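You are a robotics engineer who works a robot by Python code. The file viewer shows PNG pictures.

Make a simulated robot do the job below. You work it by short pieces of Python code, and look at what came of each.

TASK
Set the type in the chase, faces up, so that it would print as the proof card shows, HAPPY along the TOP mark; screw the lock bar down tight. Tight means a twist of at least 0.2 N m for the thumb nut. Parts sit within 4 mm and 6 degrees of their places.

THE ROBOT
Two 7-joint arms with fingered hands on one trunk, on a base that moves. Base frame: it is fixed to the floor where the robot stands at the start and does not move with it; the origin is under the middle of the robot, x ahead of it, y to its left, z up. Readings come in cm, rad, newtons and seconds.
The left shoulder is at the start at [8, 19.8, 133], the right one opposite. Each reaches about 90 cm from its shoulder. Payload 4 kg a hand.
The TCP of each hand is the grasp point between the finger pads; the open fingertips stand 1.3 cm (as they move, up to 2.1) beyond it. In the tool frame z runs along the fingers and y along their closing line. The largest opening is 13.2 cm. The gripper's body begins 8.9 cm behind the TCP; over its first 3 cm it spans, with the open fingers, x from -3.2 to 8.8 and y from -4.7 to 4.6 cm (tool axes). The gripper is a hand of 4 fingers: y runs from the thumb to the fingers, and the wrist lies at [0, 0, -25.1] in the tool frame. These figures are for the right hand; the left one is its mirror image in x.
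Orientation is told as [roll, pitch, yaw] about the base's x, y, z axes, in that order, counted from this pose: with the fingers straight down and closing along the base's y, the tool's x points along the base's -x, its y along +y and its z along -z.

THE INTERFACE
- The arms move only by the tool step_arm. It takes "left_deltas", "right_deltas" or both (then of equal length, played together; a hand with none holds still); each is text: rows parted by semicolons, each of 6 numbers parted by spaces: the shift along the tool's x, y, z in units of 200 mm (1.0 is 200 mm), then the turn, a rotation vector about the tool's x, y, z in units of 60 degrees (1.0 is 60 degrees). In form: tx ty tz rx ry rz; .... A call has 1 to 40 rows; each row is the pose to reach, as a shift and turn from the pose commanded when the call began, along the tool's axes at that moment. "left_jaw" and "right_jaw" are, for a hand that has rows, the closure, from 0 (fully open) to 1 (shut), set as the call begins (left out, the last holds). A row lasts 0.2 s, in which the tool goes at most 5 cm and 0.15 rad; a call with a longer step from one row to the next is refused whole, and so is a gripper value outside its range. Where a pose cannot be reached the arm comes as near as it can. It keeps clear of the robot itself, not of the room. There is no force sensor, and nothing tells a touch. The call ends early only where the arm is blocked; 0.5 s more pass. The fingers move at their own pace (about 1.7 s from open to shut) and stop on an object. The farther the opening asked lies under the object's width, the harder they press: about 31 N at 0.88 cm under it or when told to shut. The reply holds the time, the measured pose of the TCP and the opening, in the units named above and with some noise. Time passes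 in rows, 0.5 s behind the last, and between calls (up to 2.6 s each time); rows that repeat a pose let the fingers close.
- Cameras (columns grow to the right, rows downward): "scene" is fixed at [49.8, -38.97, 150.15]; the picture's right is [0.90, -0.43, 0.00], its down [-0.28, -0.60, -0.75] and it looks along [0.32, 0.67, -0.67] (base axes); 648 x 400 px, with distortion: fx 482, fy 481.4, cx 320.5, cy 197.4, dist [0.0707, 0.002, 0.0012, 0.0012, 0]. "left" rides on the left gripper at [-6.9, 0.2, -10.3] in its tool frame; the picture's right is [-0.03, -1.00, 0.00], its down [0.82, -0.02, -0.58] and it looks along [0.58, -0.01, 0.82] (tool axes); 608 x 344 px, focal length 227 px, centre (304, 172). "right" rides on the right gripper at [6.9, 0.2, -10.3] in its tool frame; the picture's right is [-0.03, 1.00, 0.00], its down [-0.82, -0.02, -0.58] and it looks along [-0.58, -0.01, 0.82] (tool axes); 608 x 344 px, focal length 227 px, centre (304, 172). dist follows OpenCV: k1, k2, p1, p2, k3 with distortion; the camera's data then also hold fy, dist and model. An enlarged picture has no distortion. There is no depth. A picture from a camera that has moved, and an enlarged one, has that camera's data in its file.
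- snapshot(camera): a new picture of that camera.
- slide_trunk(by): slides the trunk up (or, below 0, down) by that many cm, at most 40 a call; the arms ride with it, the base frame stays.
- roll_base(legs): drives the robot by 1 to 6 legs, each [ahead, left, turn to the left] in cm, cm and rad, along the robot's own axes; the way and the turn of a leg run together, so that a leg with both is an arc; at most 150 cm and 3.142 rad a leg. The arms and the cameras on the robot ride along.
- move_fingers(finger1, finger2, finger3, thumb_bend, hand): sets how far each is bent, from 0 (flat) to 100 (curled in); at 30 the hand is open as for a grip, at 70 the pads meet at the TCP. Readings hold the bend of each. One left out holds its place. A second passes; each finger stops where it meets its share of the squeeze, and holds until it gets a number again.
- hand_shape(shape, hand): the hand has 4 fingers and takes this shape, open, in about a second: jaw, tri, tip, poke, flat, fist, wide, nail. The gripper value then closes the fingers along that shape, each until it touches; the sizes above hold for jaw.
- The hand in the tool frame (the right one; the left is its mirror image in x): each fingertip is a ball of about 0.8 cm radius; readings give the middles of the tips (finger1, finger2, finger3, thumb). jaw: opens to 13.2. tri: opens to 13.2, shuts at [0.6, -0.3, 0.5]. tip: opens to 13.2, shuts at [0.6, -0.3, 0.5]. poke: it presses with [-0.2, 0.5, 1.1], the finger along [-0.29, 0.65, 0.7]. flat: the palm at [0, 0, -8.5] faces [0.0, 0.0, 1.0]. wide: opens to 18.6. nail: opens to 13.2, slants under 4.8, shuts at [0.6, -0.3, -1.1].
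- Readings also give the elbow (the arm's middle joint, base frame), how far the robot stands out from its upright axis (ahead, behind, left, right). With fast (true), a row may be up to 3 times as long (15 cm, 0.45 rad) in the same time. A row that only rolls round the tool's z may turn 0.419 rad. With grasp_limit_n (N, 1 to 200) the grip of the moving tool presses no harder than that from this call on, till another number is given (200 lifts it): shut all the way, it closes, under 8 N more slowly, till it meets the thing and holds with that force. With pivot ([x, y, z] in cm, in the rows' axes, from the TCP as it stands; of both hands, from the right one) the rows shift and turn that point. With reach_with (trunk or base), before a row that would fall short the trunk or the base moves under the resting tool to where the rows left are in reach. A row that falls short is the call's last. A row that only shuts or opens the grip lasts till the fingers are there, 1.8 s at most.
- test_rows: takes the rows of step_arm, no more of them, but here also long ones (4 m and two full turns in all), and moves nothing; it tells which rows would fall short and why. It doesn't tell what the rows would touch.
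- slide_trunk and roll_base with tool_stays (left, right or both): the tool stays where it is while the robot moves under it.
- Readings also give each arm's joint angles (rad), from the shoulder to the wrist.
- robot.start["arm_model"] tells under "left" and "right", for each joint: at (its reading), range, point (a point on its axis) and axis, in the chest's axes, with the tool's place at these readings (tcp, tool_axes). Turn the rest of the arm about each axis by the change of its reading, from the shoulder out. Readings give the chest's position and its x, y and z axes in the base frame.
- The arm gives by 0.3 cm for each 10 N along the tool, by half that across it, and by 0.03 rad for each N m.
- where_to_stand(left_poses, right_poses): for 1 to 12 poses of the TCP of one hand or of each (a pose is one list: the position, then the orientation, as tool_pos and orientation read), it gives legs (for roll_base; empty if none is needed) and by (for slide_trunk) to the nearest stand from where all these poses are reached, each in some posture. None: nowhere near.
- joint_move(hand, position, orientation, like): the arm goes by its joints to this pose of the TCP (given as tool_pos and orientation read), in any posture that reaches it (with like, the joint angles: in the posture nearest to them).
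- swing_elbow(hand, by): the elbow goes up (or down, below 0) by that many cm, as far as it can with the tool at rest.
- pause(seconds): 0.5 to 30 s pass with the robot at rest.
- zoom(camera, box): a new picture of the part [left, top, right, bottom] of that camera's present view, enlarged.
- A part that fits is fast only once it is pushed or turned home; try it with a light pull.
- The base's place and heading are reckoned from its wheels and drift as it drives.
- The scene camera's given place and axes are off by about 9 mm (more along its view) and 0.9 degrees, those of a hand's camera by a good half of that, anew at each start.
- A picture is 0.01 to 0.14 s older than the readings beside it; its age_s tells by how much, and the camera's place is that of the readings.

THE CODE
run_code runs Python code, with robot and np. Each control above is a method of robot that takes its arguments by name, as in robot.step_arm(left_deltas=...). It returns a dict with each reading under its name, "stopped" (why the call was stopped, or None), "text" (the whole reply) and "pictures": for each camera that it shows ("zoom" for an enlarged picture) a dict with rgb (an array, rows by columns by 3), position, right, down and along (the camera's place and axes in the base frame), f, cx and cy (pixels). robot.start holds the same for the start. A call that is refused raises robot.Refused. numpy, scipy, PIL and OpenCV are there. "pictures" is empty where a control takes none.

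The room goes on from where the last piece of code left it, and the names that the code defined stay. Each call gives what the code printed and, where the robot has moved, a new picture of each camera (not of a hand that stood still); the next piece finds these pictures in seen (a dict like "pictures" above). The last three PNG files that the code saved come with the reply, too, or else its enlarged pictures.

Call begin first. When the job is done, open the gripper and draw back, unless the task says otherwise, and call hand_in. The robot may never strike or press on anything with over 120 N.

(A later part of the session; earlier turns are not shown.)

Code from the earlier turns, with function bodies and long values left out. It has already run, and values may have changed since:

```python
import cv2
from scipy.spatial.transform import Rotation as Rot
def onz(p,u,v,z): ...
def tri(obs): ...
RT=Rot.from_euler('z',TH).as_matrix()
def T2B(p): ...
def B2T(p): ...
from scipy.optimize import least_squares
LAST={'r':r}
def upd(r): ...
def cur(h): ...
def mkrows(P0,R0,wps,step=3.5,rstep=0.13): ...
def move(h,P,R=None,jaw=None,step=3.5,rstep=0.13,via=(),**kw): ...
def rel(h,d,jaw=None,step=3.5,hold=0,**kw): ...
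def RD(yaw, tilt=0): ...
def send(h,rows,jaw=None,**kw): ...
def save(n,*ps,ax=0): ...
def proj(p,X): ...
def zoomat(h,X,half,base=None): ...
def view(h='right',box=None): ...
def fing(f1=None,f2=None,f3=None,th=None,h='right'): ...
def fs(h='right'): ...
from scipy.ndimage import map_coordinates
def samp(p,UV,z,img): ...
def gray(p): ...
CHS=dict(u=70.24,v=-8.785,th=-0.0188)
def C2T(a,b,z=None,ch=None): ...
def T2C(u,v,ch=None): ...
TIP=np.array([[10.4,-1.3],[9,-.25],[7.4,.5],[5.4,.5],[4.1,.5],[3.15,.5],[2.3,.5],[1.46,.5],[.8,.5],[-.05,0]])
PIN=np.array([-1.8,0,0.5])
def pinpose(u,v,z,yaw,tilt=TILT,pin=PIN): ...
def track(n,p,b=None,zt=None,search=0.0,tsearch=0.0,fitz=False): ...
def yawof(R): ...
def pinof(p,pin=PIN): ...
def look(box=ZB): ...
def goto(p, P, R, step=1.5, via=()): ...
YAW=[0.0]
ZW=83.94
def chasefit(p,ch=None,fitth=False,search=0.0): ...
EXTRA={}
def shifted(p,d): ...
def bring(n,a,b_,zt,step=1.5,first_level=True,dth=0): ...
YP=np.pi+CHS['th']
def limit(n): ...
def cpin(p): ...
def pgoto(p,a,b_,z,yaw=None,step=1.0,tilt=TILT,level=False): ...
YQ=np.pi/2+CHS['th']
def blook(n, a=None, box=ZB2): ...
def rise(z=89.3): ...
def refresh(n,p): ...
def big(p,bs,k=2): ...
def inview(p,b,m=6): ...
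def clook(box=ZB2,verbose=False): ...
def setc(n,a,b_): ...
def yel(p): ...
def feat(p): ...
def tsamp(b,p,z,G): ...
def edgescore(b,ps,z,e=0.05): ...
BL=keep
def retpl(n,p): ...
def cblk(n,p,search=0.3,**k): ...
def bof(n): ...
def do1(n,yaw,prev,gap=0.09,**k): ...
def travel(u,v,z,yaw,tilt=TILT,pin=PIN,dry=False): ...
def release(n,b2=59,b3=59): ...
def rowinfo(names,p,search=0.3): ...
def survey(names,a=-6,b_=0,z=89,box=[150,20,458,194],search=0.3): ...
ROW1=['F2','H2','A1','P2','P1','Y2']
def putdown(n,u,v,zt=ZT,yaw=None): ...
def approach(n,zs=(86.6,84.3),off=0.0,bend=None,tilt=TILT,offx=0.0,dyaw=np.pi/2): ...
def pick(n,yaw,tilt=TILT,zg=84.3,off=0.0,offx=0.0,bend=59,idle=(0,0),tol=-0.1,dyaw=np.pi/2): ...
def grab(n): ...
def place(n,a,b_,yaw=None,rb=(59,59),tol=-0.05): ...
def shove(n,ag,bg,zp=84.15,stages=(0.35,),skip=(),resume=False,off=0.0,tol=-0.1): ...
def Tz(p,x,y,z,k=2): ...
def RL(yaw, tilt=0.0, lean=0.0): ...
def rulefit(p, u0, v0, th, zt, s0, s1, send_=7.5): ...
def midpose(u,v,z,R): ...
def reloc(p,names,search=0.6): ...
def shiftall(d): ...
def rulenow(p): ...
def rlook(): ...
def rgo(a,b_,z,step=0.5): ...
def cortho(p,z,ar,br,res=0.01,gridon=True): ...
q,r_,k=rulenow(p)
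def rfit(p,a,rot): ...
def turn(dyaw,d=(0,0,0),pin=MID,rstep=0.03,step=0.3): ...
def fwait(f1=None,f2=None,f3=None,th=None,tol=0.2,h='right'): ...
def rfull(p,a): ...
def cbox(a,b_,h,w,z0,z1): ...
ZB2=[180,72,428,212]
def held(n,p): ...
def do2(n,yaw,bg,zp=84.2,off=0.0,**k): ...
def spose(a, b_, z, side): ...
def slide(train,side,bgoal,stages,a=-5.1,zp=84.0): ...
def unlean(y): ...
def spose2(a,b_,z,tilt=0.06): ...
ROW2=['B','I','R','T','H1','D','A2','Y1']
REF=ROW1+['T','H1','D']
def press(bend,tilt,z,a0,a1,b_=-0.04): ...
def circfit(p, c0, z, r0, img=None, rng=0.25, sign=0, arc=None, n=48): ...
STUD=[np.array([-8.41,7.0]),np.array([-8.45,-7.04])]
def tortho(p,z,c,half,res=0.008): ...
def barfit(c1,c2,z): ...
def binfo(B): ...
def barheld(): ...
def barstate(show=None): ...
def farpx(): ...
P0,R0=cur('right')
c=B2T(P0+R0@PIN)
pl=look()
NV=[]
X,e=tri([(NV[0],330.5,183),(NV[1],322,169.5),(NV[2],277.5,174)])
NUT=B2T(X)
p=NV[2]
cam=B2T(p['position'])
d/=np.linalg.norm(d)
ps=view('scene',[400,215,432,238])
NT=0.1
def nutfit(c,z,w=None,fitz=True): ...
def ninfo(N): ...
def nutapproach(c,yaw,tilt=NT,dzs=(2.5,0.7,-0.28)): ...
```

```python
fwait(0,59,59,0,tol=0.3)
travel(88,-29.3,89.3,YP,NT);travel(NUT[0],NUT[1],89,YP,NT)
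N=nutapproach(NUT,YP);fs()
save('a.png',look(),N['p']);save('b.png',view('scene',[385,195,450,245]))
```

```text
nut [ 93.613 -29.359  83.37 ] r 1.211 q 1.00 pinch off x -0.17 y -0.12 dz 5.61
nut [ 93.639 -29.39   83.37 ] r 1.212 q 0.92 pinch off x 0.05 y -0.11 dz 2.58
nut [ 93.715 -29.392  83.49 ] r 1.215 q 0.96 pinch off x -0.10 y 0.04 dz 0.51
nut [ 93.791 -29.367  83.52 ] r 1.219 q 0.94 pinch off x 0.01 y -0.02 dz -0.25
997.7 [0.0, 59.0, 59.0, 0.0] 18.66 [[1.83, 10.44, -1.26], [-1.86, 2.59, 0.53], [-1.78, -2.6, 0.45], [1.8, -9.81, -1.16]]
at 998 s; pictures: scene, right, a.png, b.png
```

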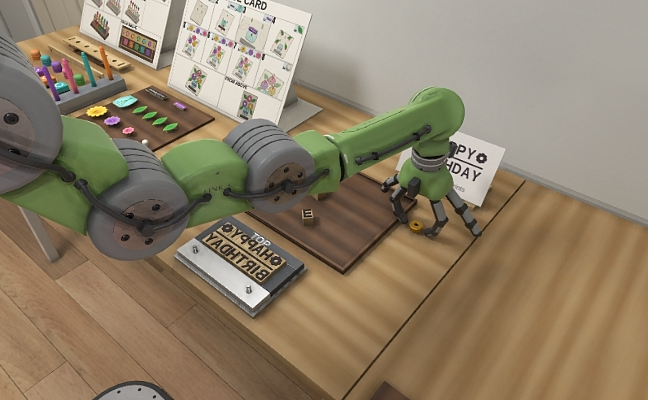

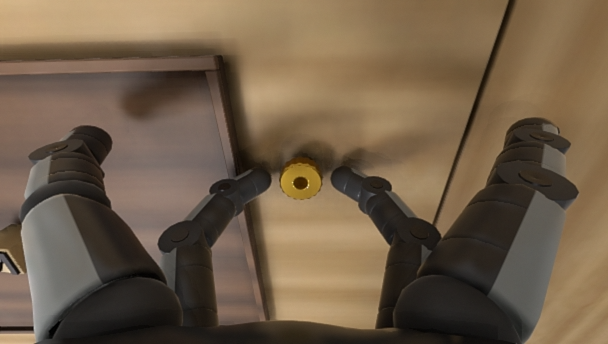

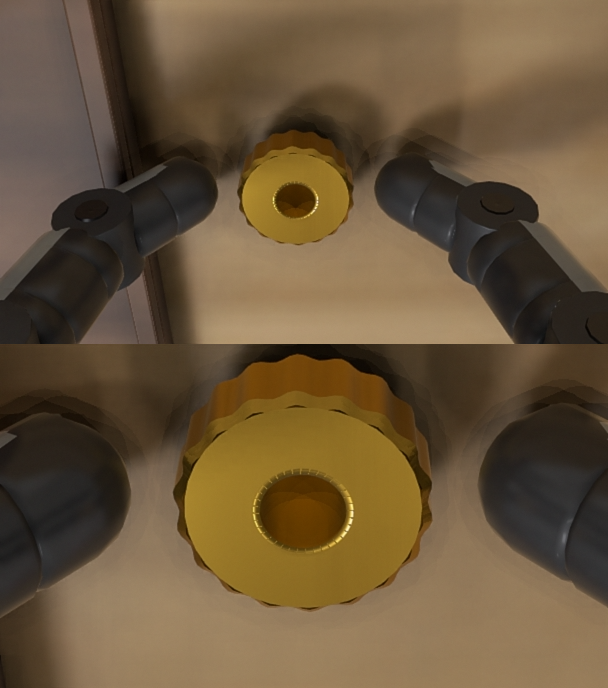

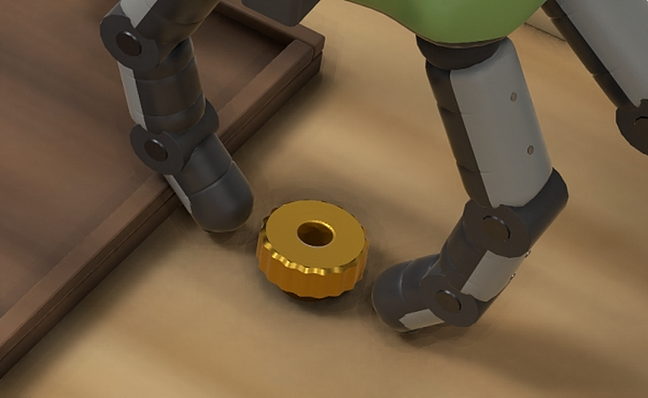

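```python
dzp=pinof(N['p'])[2]-N['c'][2]
for i in range(3):
    rel('right',[0,0,-0.13]);N=nutfit(N['c'],N['c'][2]);ninfo(N);dz=pinof(N['p'])[2]-N['c'][2]
    if dz<-0.42 or (i>0 and dz>dzp-0.03):break
    dzp=dz
limit(14);fing(None,70,70,None);upd(robot.pause(seconds=0.6));fs()
N=nutfit(N['c'],N['c'][2]);ninfo(N);p0=N['p']
rel('right',[0,0,2.0],step=0.6);N=nutfit(N['c'],N['c'][2]+2);ninfo(N);fs()
save('a.png',p0,N['p']);save('b.png',view('scene',[385,185,450,235]))
```

```text
nut [ 93.689 -29.394  83.508] r 1.202 q 0.93 pinch off x 0.05 y -0.05 dz -0.31
nut [ 93.679 -29.358  83.449] r 1.197 q 0.89 pinch off x 0.05 y 0.05 dz -0.34
1001.3 [0.0, 61.0, 62.0, 22.0] 19.03 [[1.83, 10.44, -1.26], [-1.8, 2.13, 0.81], [-1.84, -2.24, 0.55], [1.81, -10.09, -1.12]]
nut [ 93.656 -29.346  83.425] r 1.200 q 0.93 pinch off x 0.02 y 0.02 dz -0.17
nut [ 93.204 -28.908  85.43 ] r 1.204 q 0.50 pinch off x 0.66 y 0.44 dz -0.60
1002.5 [0.0, 62.0, 62.0, 27.0] 18.85 [[1.83, 10.44, -1.26], [-1.8, 1.95, 0.77], [-1.84, -2.24, 0.55], [1.77, -10.01, -1.01]]
at 1003 s; pictures: scene, right, a.png, b.png
```

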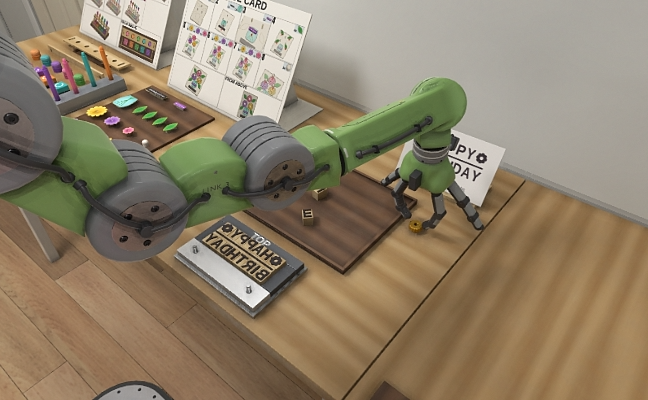

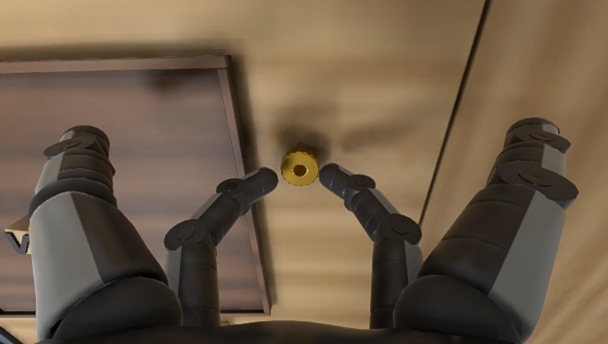

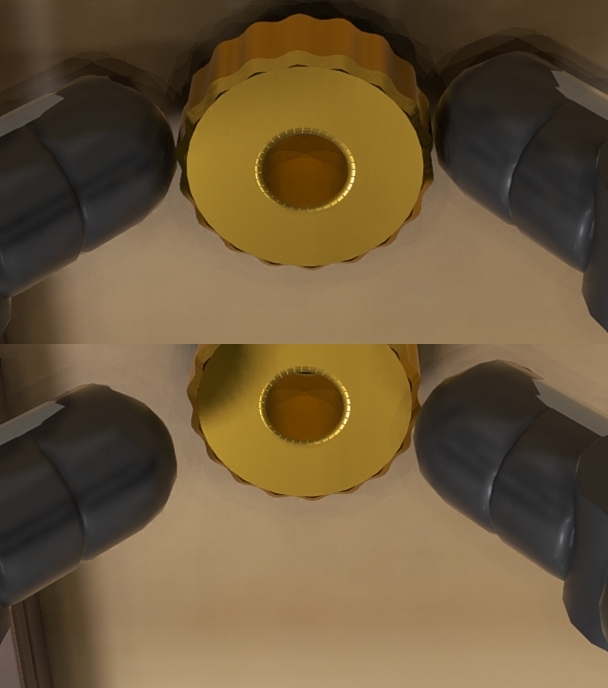

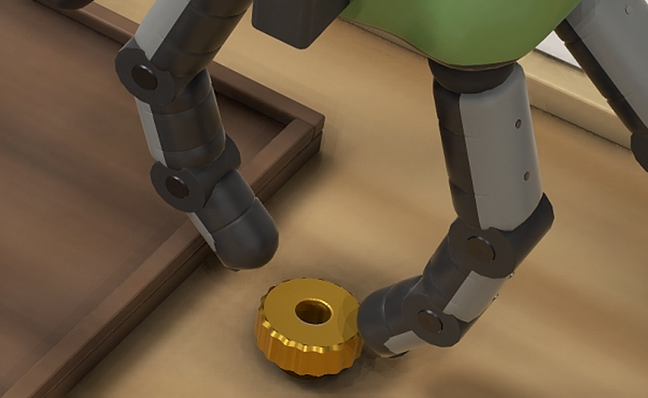

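```python
def tipgap():
    ft=np.array(LAST['r']['right_fingertips']);return ft[1,1]-ft[2,1],ft[1:3,2].mean(),(ft[1,1]+ft[2,1])/2
limit(200);fwait(0,59,59,0,tol=0.3)
N=nutapproach(np.array([93.66,-29.35,83.42]),YP,dzs=(0.6,-0.22))
limit(20)
for i in range(3):
    fing(None,70,70,None);upd(robot.pause(seconds=0.5));print(tipgap());N=nutfit(N['c'],N['c'][2]);ninfo(N)
    if tipgap()[0]<3.95:break
    rel('right',[0,0,0.1])
p0=N['p']
rel('right',[0,0,0.8],step=0.3);N=nutfit(N['c'],N['c'][2]+0.7);ninfo(N);print(tipgap())
save('a.png',p0,N['p']);save('b.png',view('scene',[385,190,450,240]))
```

```text
nut [ 93.792 -29.316  83.42 ] r 1.195 q 0.94 pinch off x 0.06 y 0.04 dz 1.39
nut [ 93.724 -29.397  83.366] r 1.198 q 0.89 pinch off x -0.04 y 0.10 dz 0.75
nut [ 93.665 -29.34   83.391] r 1.200 q 0.93 pinch off x -0.05 y -0.05 dz -0.19
(np.float64(3.6100000000000003), np.float64(0.76), np.float64(-0.3550000000000001))
nut [ 93.727 -28.918  83.441] r 1.208 q 0.88 pinch off x -0.01 y 0.29 dz -0.12
nut [ 93.619 -28.768  84.029] r 1.192 q 1.00 pinch off x 0.00 y 0.38 dz -0.04
(np.float64(3.6500000000000004), np.float64(0.85), np.float64(-0.3750000000000001))
at 1009 s; pictures: scene, right, a.png, b.png
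```

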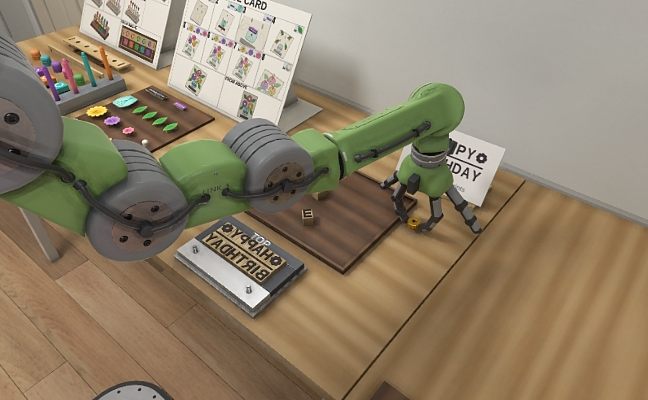

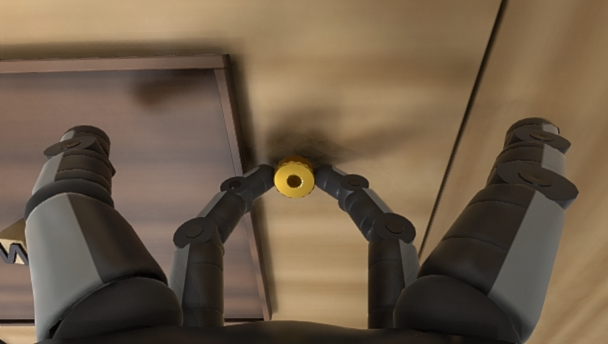

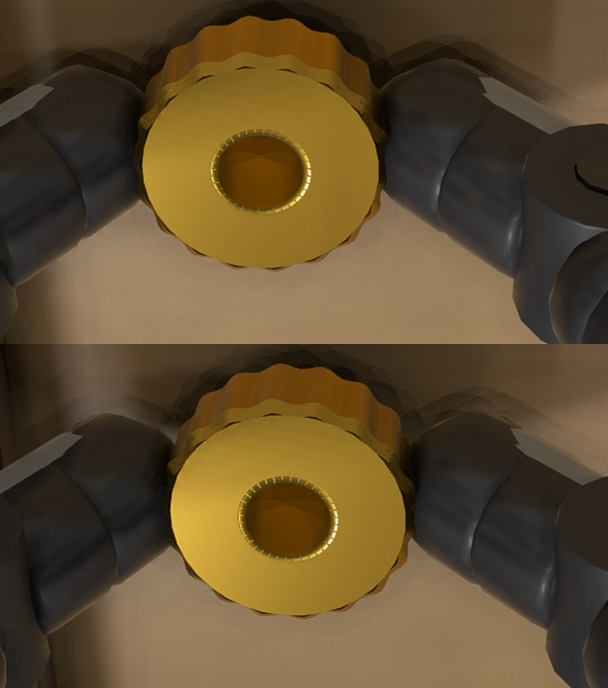

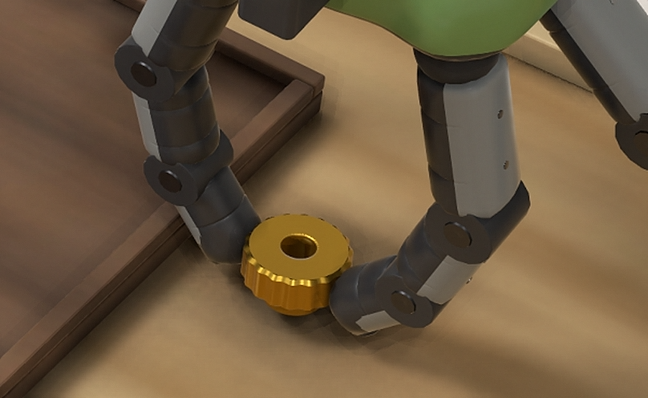

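```python
def nutheld(p=None):
    p=p or look();w=dict(p,f=226.9,cx=304.,cy=172.);g=B2T(p['P']+p['R']@NH[0])
    N=nutfit(g,g[2],w);NH[0]=N['p']['R'].T@(T2B(N['c'])-N['p']['P']);return N
NH=[N['p']['R'].T@(T2B(N['c'])-N['p']['P'])];print(NH)
rel('right',[0,0,5.3],step=1.2)
s=C2T(*STUD[1]);travel(80,-22,89.5,YP,NT,pin=NH[0]);travel(s[0],s[1],89.3,YP,NT,pin=NH[0])
REF=ROW1+ROW2
def nutstate(k,show=False):
    p=clook(ZB2);p0=look();d=p['position']-p0['position'];N=nutheld(p0);c=N['c']+B2T(d)
    q=np.r_[T2C(*c[:2]),c[2]];print('nut (chase)',q,'err',q[:2]-STUD[k],'q %.2f'%N['q'],'in tool',NH[0],'fix',B2T(d))
    return p,q,shifted(N['p'],d),d
p,q,pn,d=nutstate(1)
ps=shifted(zoomat('right',T2B(C2T(*STUD[1],85.35)),51,base=dict(look(),f=226.9,cx=304.,cy=172.)),d)
c,r_,qq=circfit(ps,C2T(*STUD[1]),85.35,0.3,rng=0.1);print(T2C(*c),r_,qq)
save('a.png',p,ps);save('b.png',cortho(ps,85.35,(-9.5,-7.3),(-8.2,-6),0.005))
```

```text
[array([-1.8  , -0.381,  0.464])]
STOPPED stopped in row 3 (right hand): the arm was blocked (arm near the robot's body); the commanded pose is now the measured one
Traceback (most recent call last):
  File "code117", line 7, in <module>
    s=C2T(*STUD[1]);travel(80,-22,89.5,YP,NT,pin=NH[0]);travel(s[0],s[1],89.3,YP,NT,pin=NH[0])
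                                                        ~~~~~~^^^^^^^^^^^^^^^^^^^^^^^^^^^^^^^^
  File "code50", line 11, in travel
    YAW[0]=yawof(rr);raise RuntimeError('travel fell short %.2f %.3f'%(e,er))
                     ^^^^^^^^^^^^^^^^^^^^^^^^^^^^^^^^^^^^^^^^^^^^^^^^^^^^^^^^
RuntimeError: travel fell short 15.60 0.008
at 1014 s; pictures: scene, right
```

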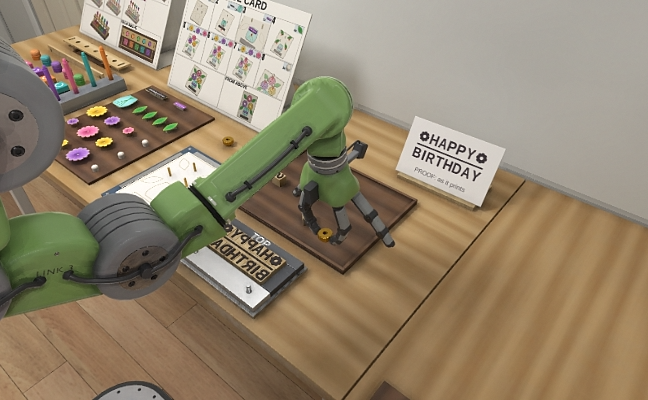

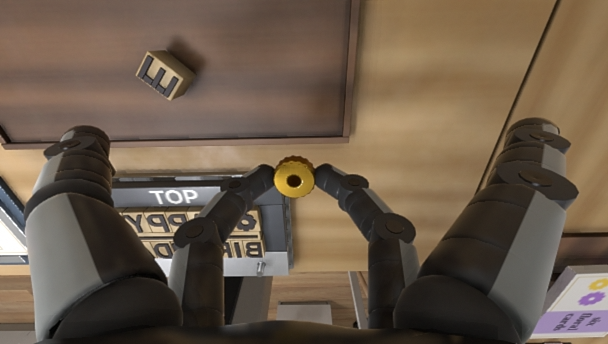

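```python
r=upd(robot.swing_elbow(hand='right',by=5))
print(r['text'])
P0,R0=cur('right');print(B2T(P0+R0@NH[0]),YAW[0],yawof(R0),tipgap())
s=C2T(*STUD[1]);print(s)
print(travel(s[0],s[1],89.5,np.pi,NT,NH[0],dry=True))
```

```text
t: 1014.6
left_tool_pos: [2.87, 70.96, 92.39]
left_orientation: [0.001, -0.002, 0.442]
left_width: 2.69
left_shape: jaw
left_bend: [62.0, 62.0, 62.0, 62.0]
left_fingertips: [[-1.78, 2.06, 0.53], [1.78, 2.11, 0.5], [1.82, -2.12, 0.51], [-1.83, -2.15, 0.52]]
left_joint angles: [1.745, -0.464, 1.426, 1.023, 1.084, -2.621, 0.918]
left_elbow: [19.58, 46.45, 108.44]
right_tool_pos: [79.39, 13.94, 90.2]
right_orientation: [0.006, 0.105, -2.722]
right_width: 18.81
right_shape: fingers
right_bend: [0.0, 65.0, 60.0, 30.0]
right_fingertips: [[1.83, 10.44, -1.26], [-1.81, 1.45, 0.76], [-1.74, -2.2, 0.94], [1.79, -10.02, -0.98]]
right_joint angles: [0.187, -0.578, 1.562, 0.874, 2.389, 2.185, -2.51]
right_elbow: [47.65, 5.39, 109.89]
right hand out of reach, approached as far as the arm can: row 1
trunk travel left (down, up): [-70.1, 13.9]
robot x, y, heading: [25.33, 18.81, 0.431]
stands out: [55.2, 27.5, 63.0, 38.2]
chest position: [25.4, 18.7, 130.3]
chest axes: [[0.9076, 0.4199, -0.0006], [-0.4199, 0.9076, -0.0008], [0.0002, 0.001, 1.0]]
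[ 76.012 -20.866  89.547] 3.1215564567032823 3.1195564567032816 (np.float64(3.6500000000000004), np.float64(0.85), np.float64(-0.3750000000000001))
[ 61.639 -15.883]
every row is in reach
at 1015 s; pictures: scene
```

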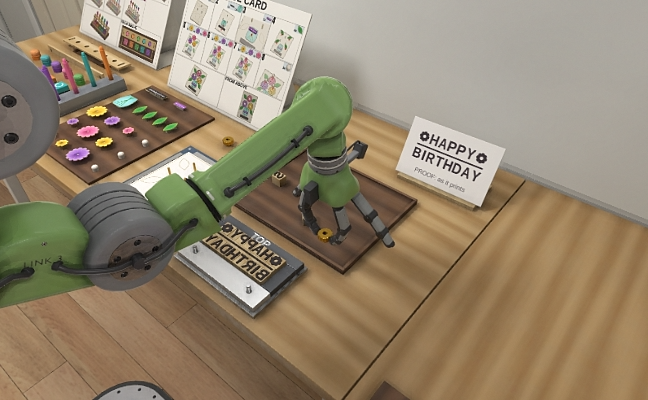

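```python
print(REF, EXTRA, ZB2, TIP)
r=upd(robot.slide_trunk(by=2.5))
r=upd(robot.roll_base(legs=[[-7,0,0]]))
print(r['text'])
```

```text
['F2', 'H2', 'A1', 'P2', 'P1', 'Y2', 'F1', 'T', 'H1', 'D'] {'holder': ({'u': 108.3, 'v': -25, 'th': -0.02, 'h': 6.5, 'w': 18}, 82, 83.6), 'rule': ({'u': np.float64(67.19387991858163), 'v': np.float64(-9.025044136783361), 'th': -0.0188, 'h': 1.2, 'w': 15.05}, 82.7, 84.88), 'bar': ({'u': np.float64(61.79164164232549), 'v': np.float64(-8.844872546581936), 'th': -0.0188, 'h': 4.0, 'w': 19.9}, 82.7, 83.96)} [180, 72, 428, 212] [[10.4  -1.3 ]
 [ 9.   -0.25]
 [ 7.4   0.5 ]
 [ 5.4   0.5 ]
 [ 4.1   0.5 ]
 [ 3.15  0.5 ]
 [ 2.3   0.5 ]
 [ 1.46  0.5 ]
 [ 0.8   0.5 ]
 [-0.05  0.  ]]
t: 1017.2
left_tool_pos: [-3.8, 67.76, 94.78]
left_orientation: [0.001, -0.005, 0.441]
left_width: 2.69
left_shape: jaw
left_bend: [62.0, 62.0, 62.0, 62.0]
left_fingertips: [[-1.78, 2.06, 0.53], [1.78, 2.11, 0.5], [1.82, -2.12, 0.51], [-1.83, -2.15, 0.52]]
left_joint angles: [1.745, -0.466, 1.433, 1.019, 1.087, -2.623, 0.92]
left_elbow: [13.1, 43.59, 111.32]
right_tool_pos: [72.7, 10.91, 92.84]
right_orientation: [0.005, 0.11, -2.722]
right_width: 18.81
right_shape: fingers
right_bend: [0.0, 65.0, 60.0, 30.0]
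right_fingertips: [[1.83, 10.44, -1.26], [-1.81, 1.45, 0.76], [-1.74, -2.2, 0.94], [1.79, -10.02, -0.98]]
right_joint angles: [0.187, -0.581, 1.569, 0.874, 2.389, 2.185, -2.51]
right_elbow: [41.12, 2.6, 112.32]
trunk travel left (down, up): [-73.6, 10.4]
robot x, y, heading: [18.62, 15.5, 0.434]
stands out: [54.9, 27.5, 63.1, 38.2]
chest position: [18.69, 15.56, 132.77]
chest axes: [[0.9076, 0.4198, 0.0024], [-0.4198, 0.9076, -0.0007], [-0.0025, -0.0004, 1.0]]
at 1017 s; pictures: scene, right, left
```

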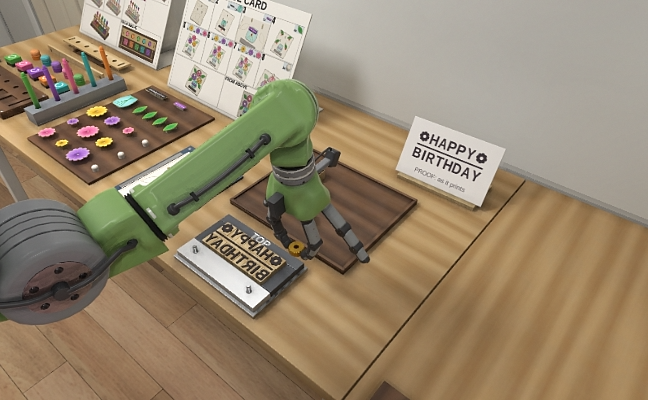

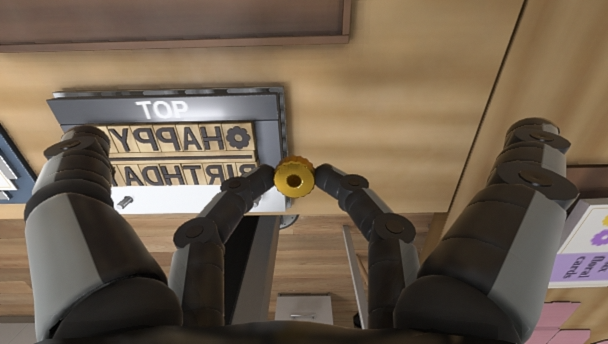

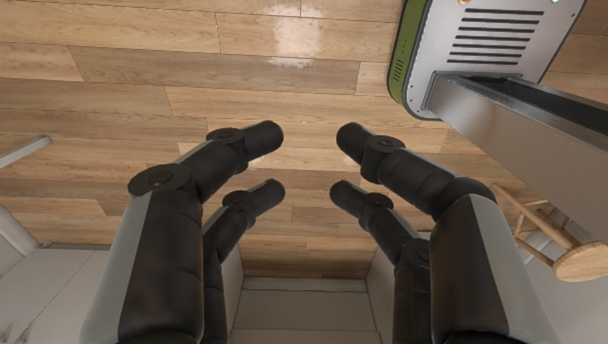

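```python
s=C2T(*STUD[1]);print(travel(s[0],s[1],90,np.pi,NT,NH[0],dry=True))
travel(s[0],s[1],90,np.pi,NT,NH[0])
print(LAST['r']['right_joint angles'],LAST['r']['right_elbow'],LAST['r']['chest position'],tipgap())
p=look([100,10,420,190])
d=reloc(p,['F1','H2','A1','P2','P1','B','I','R','T'] if 'B' in BL else ['F1','H2','A1','P2','P1','T'])
print(d,list(BL))
save('a.png',p)
```

```text
every row is in reach
[0.075, -0.874, 1.478, 1.309, 2.316, 2.288, -2.484] [34.66, 0.85, 108.74] [18.84, 15.65, 131.18] (np.float64(3.6500000000000004), np.float64(0.85), np.float64(-0.3750000000000001))
  H2 0.95 -0.02 0.07 -0.5
  A1 0.99 -0.02 0.06 -0.5
  P2 0.95 0.0 0.06 -0.9
  P1 0.95 0.02 0.06 -0.6
  B 0.87 -0.04 0.1 -0.9
  I 0.99 -0.04 0.08 -0.4
  R 0.95 -0.02 0.09 -0.4
  T 0.97 -0.0 0.08 -0.5
[-0.015  0.076] ['T', 'F1', 'K', 'F2', 'P1', 'P2', 'H1', 'H2', 'Y1', 'D', 'N', 'S', 'R', 'A2', 'E', 'A1', 'Y2', 'B', 'I']
at 1019 s; pictures: scene, right, a.png
```

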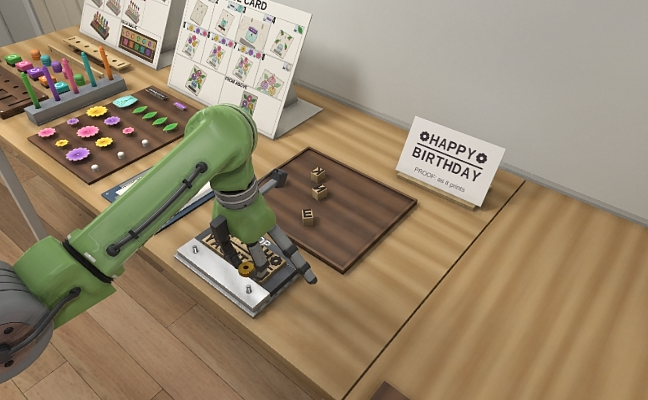

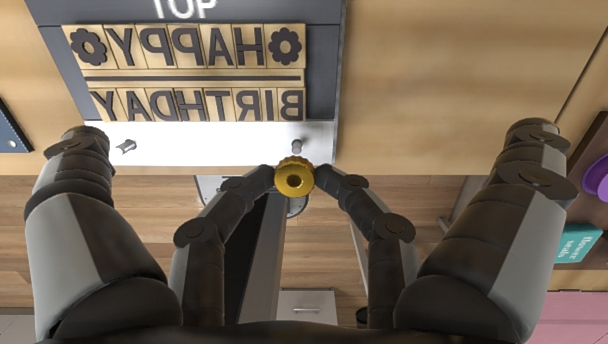

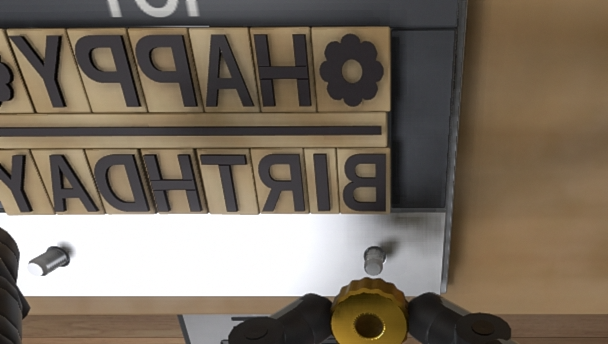

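```python
shiftall(d)
def bfix(p,names,search=0.2,verbose=False):
    # pose error from the type, in table coords (u,v,z)
    w=dict(p,f=226.9,cx=304.,cy=172.);ds=[]
    for m in names:
        if inview(p,BL[m]):
            b=track(m,p,fitz=False,search=search);e=np.array([BL[m]['u']-b['u'],BL[m]['v']-b['v'],np.degrees(BL[m]['th']-b['th'])])
            if verbose:print('  ',m,round(b['sc'],2),e)
            if b['sc']>0.85 and np.linalg.norm(e[:2])<0.6:ds.append(e)
    return (np.median(ds,0) if ds else np.zeros(3)),len(ds)
def studfit(k,w,z=85.35):
    s=C2T(*STUD[k]);p=zoomat('right',T2B([s[0],s[1],z]),51,base=w)
    c,r,q=circfit(p,s,z,0.3,rng=0.12,n=48);return c,r,q,p
p=look([100,10,420,190]);w=dict(p,f=226.9,cx=304.,cy=172.)
print(bfix(p,['H2','A1','B','I','R','T']))
c,r_,q,ps=studfit(1,w);print('stud',c,T2C(*c),r_,q)
N=nutheld(p);print(N['c'],T2C(*N['c'][:2]),N['r'],N['q'],NH[0])
save('a.png',tortho(ps,85.35,c,1.5),tortho(N['p'],N['c'][2],N['c'],1.5),ax=1)
```

```text
(array([ 0.006, -0.007,  0.467]), 6)
stud [ 61.615 -15.778] [-8.461 -7.01 ] 0.3057090097472886 0.8541666666666666
[ 61.751 -15.815  89.973] [-8.323 -7.045] 1.2051753487590784 0.9027777777777778 [-1.763 -0.382  0.447]
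at 1019 s; pictures: a.png
```

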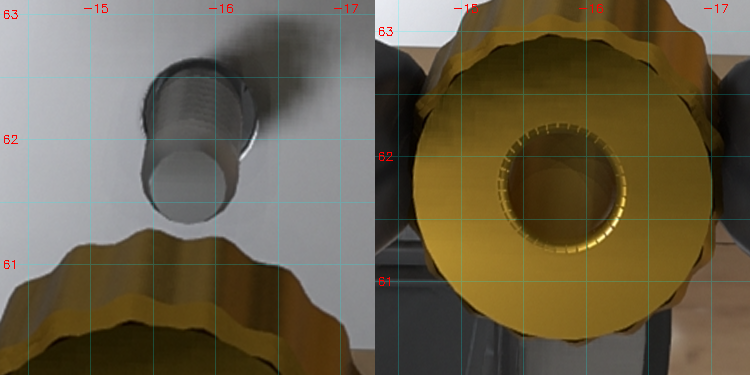

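```python
STUD[1]=(-8.455,-7.02)
NAMES={1:['H2','A1','P2','B','I','R','T','F1'],0:['Y2','P1','P2','Y1','A2','D','H1','F2']}
def nutstate(k,verbose=True,box=[120,0,480,204]):
    p=look(box);e,n=bfix(p,NAMES[k]);p=shifted(p,T2B([e[0],e[1],0]))
    N=nutheld(p);ab=T2C(*N['c'][:2]);off=ab-np.array(STUD[k])
    if verbose:print('nut off a %.3f b %.3f z %.2f | fix'%(off[0],off[1],N['c'][2]),e,n,'q %.2f'%N['q'],'NH',NH[0],'gap',np.array(tipgap()),'yaw %.3f'%yawof(p['R']))
    N['off']=off;N['w']=p;return N
def nutmove(N,k,z,step=0.5,dyaw=0):
    s=C2T(*STUD[k]);d=np.r_[s-N['c'][:2],z-N['c'][2]]
    P0,R0=cur('right');c=P0+R0@NH[0];Rz=Rot.from_euler('z',dyaw).as_matrix()
    P1=c+Rz@(P0-c)+T2B([d[0],d[1],0]);R1=Rz@R0
    send('right',mkrows(P0,R0,[(P1,R1),(P1+[0,0,d[2]],R1)],step,0.1));YAW[0]+=dyaw
N=nutstate(1)
nutmove(N,1,87.4,step=0.8,dyaw=0.45)
N=nutstate(1)
sc=view('scene',[215,250,295,312])
save('a.png',N['w']);save('b.png',sc)
```

```text
nut off a 0.138 b -0.025 z 89.98 | fix [ 0.009 -0.007  0.623] 7 q 0.89 NH [-1.756 -0.382  0.437] gap [ 3.65   0.85  -0.375] yaw 3.139
nut off a 0.022 b 0.062 z 87.45 | fix [ 0.044 -0.008  0.455] 4 q 0.78 NH [-1.724 -0.388  0.381] gap [ 3.65   0.85  -0.375] yaw 3.592
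at 1021 s; pictures: scene, right, a.png, b.png
```

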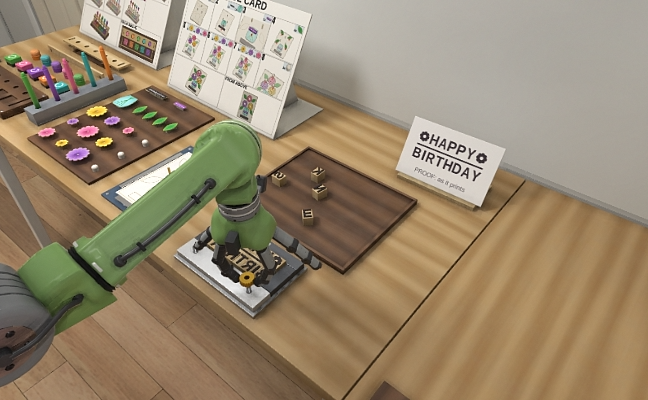

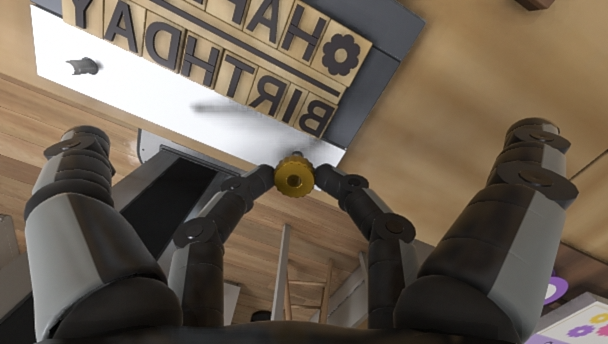

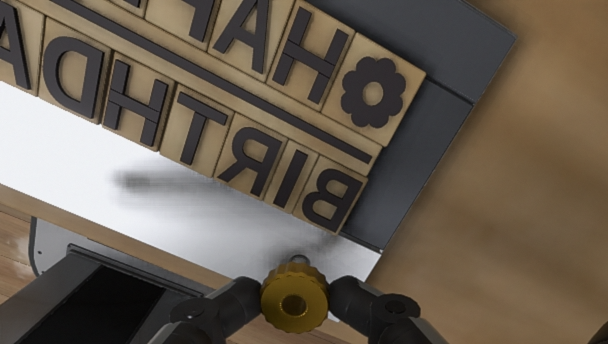

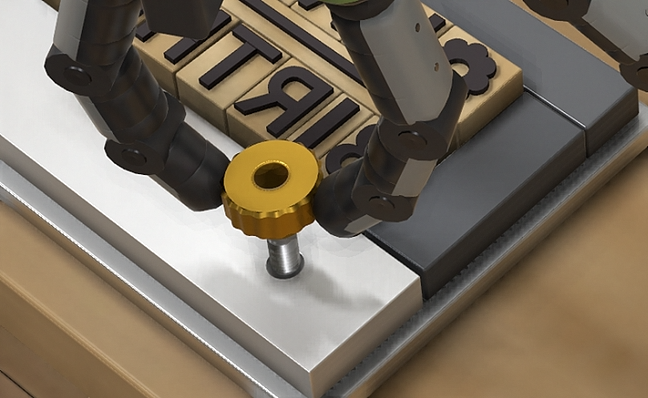

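```python
SB=[228,268,270,301]
ims=[]
nutmove(N,1,86.8,step=0.3);N=nutstate(1);ims.append(view('scene',SB))
nutmove(N,1,86.5,step=0.15);N=nutstate(1);ims.append(view('scene',SB))
save('b.png',*ims,ax=1)
```

```text
nut off a 0.076 b 0.026 z 86.65 | fix [-0.011 -0.027  0.596] 4 q 0.82 NH [-1.723 -0.383  0.307] gap [ 3.65   0.85  -0.375] yaw 3.593
nut off a -0.344 b -0.054 z 86.41 | fix [ 0.148 -0.062  0.612] 4 q 0.82 NH [-1.874 -0.397  0.457] gap [ 3.65   0.85  -0.375] yaw 3.594
at 1023 s; pictures: scene, right, b.png
```

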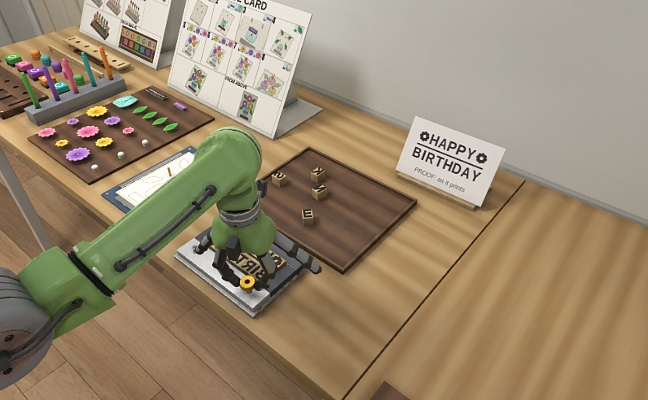

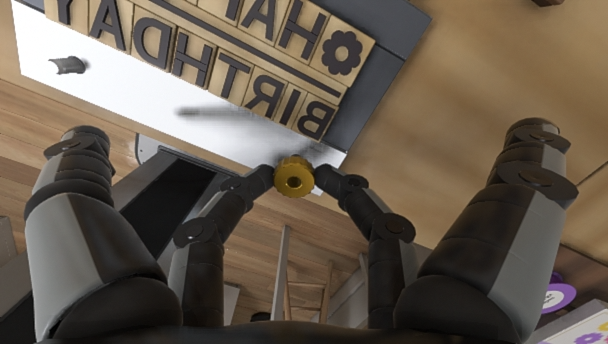

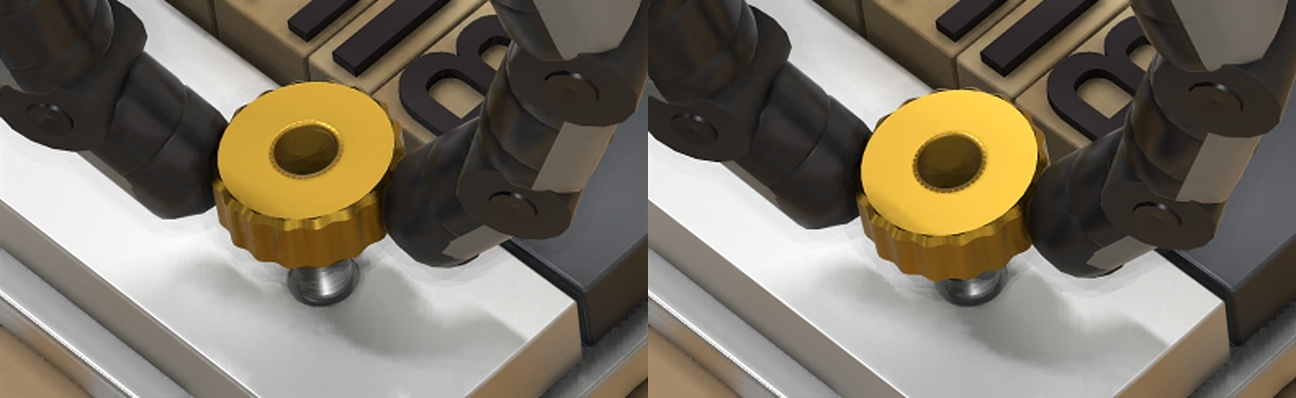

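```python
rel('right',[0,0,0.8],step=0.3)
from scipy.ndimage import gaussian_filter1d as gf
def basis(n):
    n=n/np.linalg.norm(n);e1=np.array([1.,0,0])-n*n[0];e1/=np.linalg.norm(e1);return e1,np.cross(n,e1),n
def rays(p,uv):
    d=p['along'][None]+((uv[:,0]-p['cx'])/p['f'])[:,None]*p['right'][None]+((uv[:,1]-p['cy'])/p['f'])[:,None]*p['down'][None];return d@RT
def ellfit(p,c,n=(0,0,1),r=1.203,rng=0.15,N_=90,img=None,its=4):
    # circle of known radius in table coords; gives centre, normal
    img=gray(p) if img is None else img;c=np.array(c,float);n=np.array(n,float);cam=B2T(p['position'])
    for it in range(its):
        e1,e2,n=basis(n);an=np.linspace(0,2*np.pi,N_,endpoint=False);rs=np.arange(r-rng,r+rng,0.004)
        D=np.cos(an)[:,None]*e1+np.sin(an)[:,None]*e2;X=c+D[:,None,:]*rs[None,:,None]
        uv=proj(p,X.reshape(-1,3)@RT.T);g=map_coordinates(img,[uv[:,1]-.5,uv[:,0]-.5],order=1).reshape(N_,-1)
        g=np.abs(gf(g,4,axis=1,order=1));E=uv.reshape(N_,-1,2)[np.arange(N_),g.argmax(1)];Rr=rays(p,E)
        def res(x):
            nn=np.array([x[3],x[4],1.]);t=((x[:3]-cam)@nn)/(Rr@nn);return np.linalg.norm(cam+Rr*t[:,None]-x[:3],axis=1)-r
        s=least_squares(res,np.r_[c,n[:2]/n[2]],loss='cauchy',f_scale=0.012);c=s.x[:3];n=np.r_[s.x[3:],1.];rng=max(0.05,rng*0.6)
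    return c,n[:2],float(np.mean(np.abs(s.fun)<0.025)),E
def mark(p,E,col=(255,0,0)):
    o=p['rgb'].copy()
    for e in E:cv2.circle(o,(int(e[0]),int(e[1])),1,col,-1)
    return o
def goldc(p,z):
    a=p['rgb'].astype(float);m=((a[...,0]>170)&(a[...,2]<0.45*a[...,0])).astype(np.uint8);m=cv2.morphologyEx(m,cv2.MORPH_OPEN,np.ones((9,9),np.uint8))
    cs,_=cv2.findContours(m,cv2.RETR_EXTERNAL,cv2.CHAIN_APPROX_NONE);k=max(cs,key=cv2.contourArea);M=cv2.moments(k);uv=np.array([[M['m10']/M['m00'],M['m01']/M['m00']]])
    d=rays(p,uv)[0];cam=B2T(p['position']);return cam+d*(z-cam[2])/d[2]
N=nutstate(1);sc=view('scene',SB)
c1,n1,q1,E1=ellfit(N['p'],N['c']);print('hand',c1,n1,q1)
c2,n2,q2,E2=ellfit(sc,goldc(sc,N['c'][2]),rng=0.25,its=5);print('scene',c2,n2,q2)
save('a.png',mark(N['p'],E1));save('b.png',mark(sc,E2))
```

```text
nut off a -0.055 b -0.015 z 87.40 | fix [-0.009 -0.006  0.686] 4 q 0.88 NH [-1.758 -0.393  0.359] gap [ 3.65   0.85  -0.375] yaw 3.592
hand [ 61.553 -15.808  87.372] [0.    0.004] 0.9222222222222223
scene [ 59.574 -15.102  87.303] [0.003 0.025] 1.0
at 1024 s; pictures: scene, right, a.png, b.png
```

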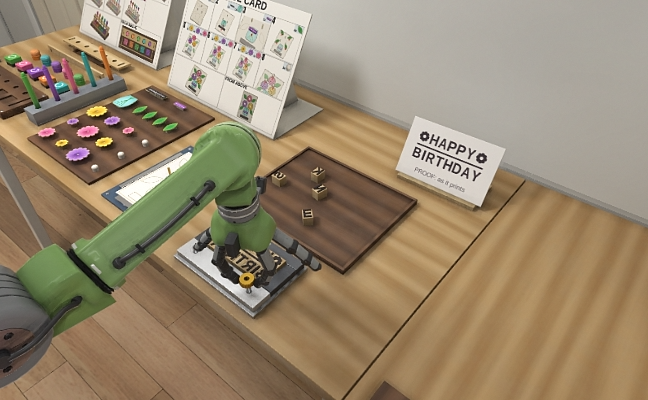

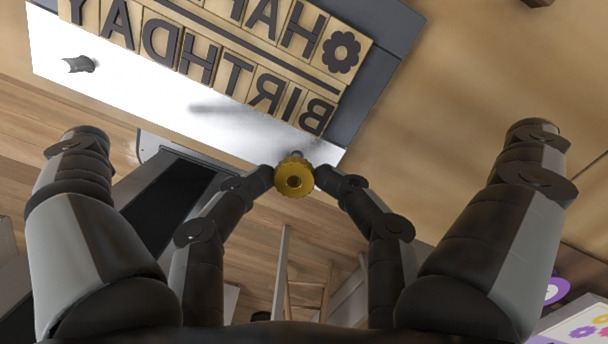

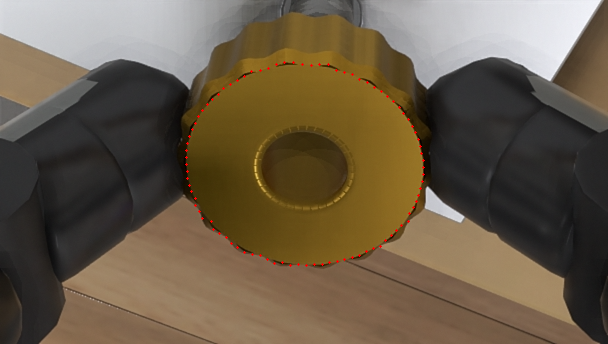

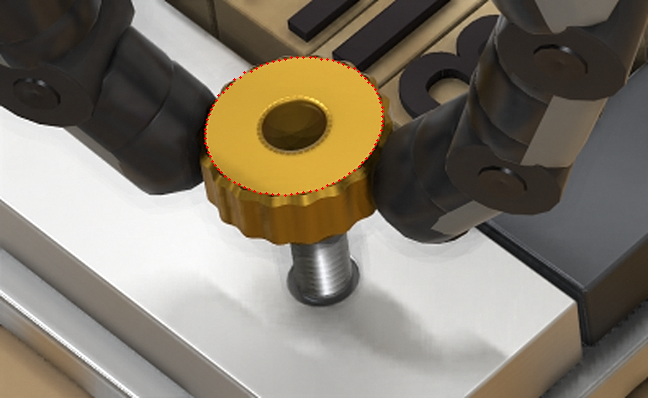

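```python
s=C2T(*STUD[1])
g=np.r_[s,83.95]+np.array([59.574-61.553,-15.102+15.808,87.303-87.372])
print(proj(sc,T2B(g)))
o=tortho(sc,g[2],g,1.2,res=0.004)
w=dict(N['w'],f=226.9,cx=304.,cy=172.)
ph=zoomat('right',T2B(np.r_[s,83.95]),51,base=w);e,n=bfix(look([120,0,480,204]),NAMES[1]);print(e)
ph=shifted(ph,T2B([e[0],e[1],0]))
o2=tortho(ph,83.95,s,1.2,res=0.004)
print(g,s)
save('a.png',o,o2,ax=1)
```

```text
[[321.971 276.337]]
[-0.007 -0.006  0.606]
[ 59.641 -15.081  83.881] [ 61.62  -15.787]
at 1024 s; pictures: a.png
```

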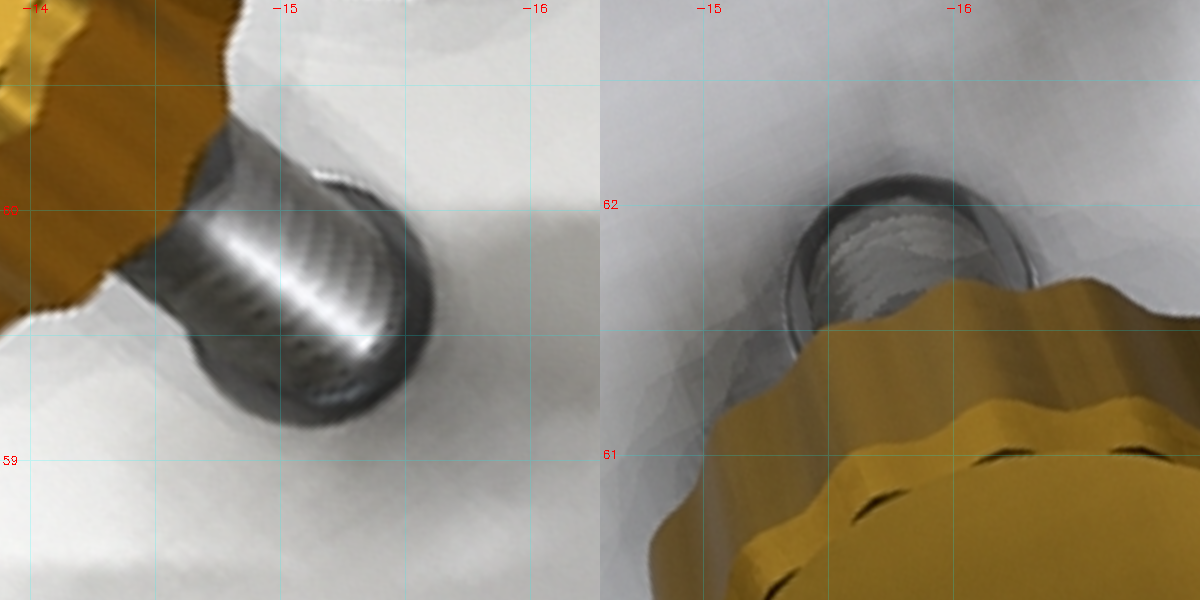

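```python
SO={1:np.array([-1.98,0.70,-0.07])};SBX={1:SB}
def nut2(k,zg=None,verbose=True):
    N=nutstate(k,verbose=False);sc=view('scene',SBX[k]);sc=dict(sc,position=sc['position']-T2B(SO[k]))
    c1,n1,q1,E1=ellfit(N['p'],N['c']);c2,n2,q2,E2=ellfit(sc,c1,rng=0.2,its=5)
    A=np.zeros((3,3));b=np.zeros(3)
    for c,p in((c1,N['p']),(c2,sc)):
        o=B2T(p['position']);d=(c-o)/np.linalg.norm(c-o);M=np.eye(3)-np.outer(d,d);A+=M;b+=M@o
    c=np.linalg.solve(A,b);N.update(c=c,sc=sc,E1=E1,E2=E2,n=(n1+n2-[0.003,0.021])/2,off=T2C(*c[:2])-np.array(STUD[k]))
    NH[0]=N['p']['R'].T@(T2B(c)-N['p']['P'])
    if verbose:print('off',N['off'],'z %.3f'%c[2],'tilt',n1,n2-[0.003,0.021],'q %.2f %.2f'%(q1,q2),'miss %.2f'%np.linalg.norm(np.cross(c2-c,(c2-B2T(sc['position']))/np.linalg.norm(c2-B2T(sc['position'])))),'NH',NH[0],'gap',np.array(tipgap()),'yaw %.3f'%yawof(N['p']['R']))
    return N
N=nut2(1)
ims=[]
nutmove(N,1,86.85,step=0.3);N=nut2(1)
nutmove(N,1,86.65,step=0.15);N=nut2(1);ims.append(N['sc'])
save('b.png',*ims,ax=1)
```

```text
off [-0.068 -0.021] z 87.379 tilt [0.01  0.004] [0.001 0.003] q 0.90 1.00 miss 0.00 NH [-1.774 -0.394  0.377] gap [ 3.65   0.85  -0.375] yaw 3.592
off [ 0.1   -0.069] z 86.999 tilt [0.009 0.019] [0.002 0.   ] q 0.87 1.00 miss 0.01 NH [-1.759 -0.376  0.356] gap [ 3.65   0.85  -0.375] yaw 3.592
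off [0.028 0.038] z 86.538 tilt [-0.     0.015] [-0.011 -0.004] q 0.89 0.98 miss 0.05 NH [-1.786 -0.439  0.356] gap [ 3.65   0.85  -0.375] yaw 3.592
at 1026 s; pictures: scene, right, b.png
```

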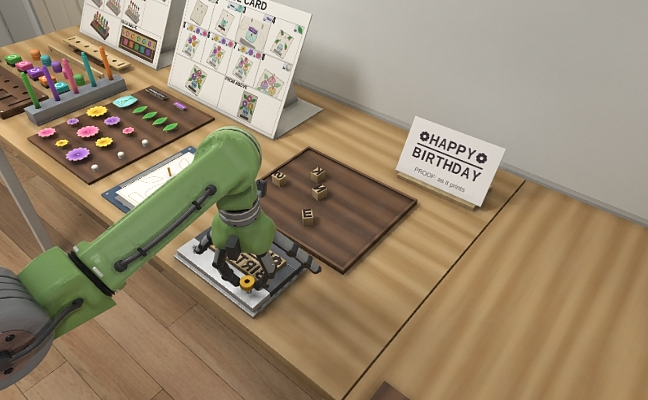

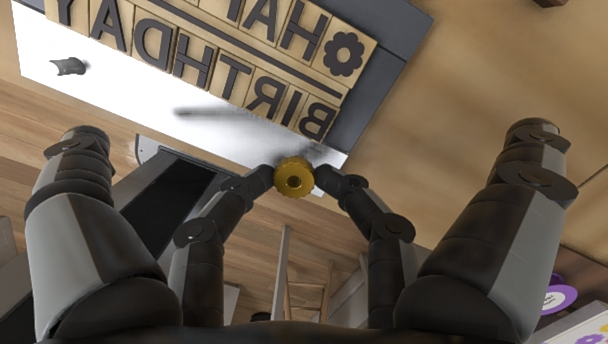

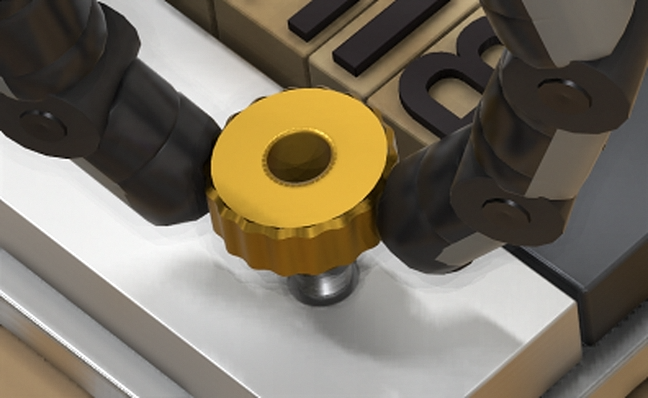

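```python
ims=[]
for i in range(2):
    rel('right',[0,0,-0.15],step=0.15);N=nut2(1);ims.append(N['sc']);print(pinof(N['p']))
    if np.abs(N['n']).max()>0.06:break
save('b.png',*ims,ax=1)
```

```text
off [-0.043 -0.033] z 86.485 tilt [-0.025  0.009] [-0.034 -0.014] q 0.86 0.94 miss 0.04 NH [-1.75  -0.425  0.304] gap [ 3.65   0.85  -0.375] yaw 3.593
[ 61.734 -16.214  86.282]
off [ 0.099 -0.01 ] z 86.190 tilt [0.006 0.02 ] [-0.001 -0.004] q 0.88 0.96 miss 0.05 NH [-1.834 -0.444  0.422] gap [ 3.65   0.85  -0.375] yaw 3.593
[ 61.949 -16.181  86.114]
at 1027 s; pictures: scene, right, b.png
```

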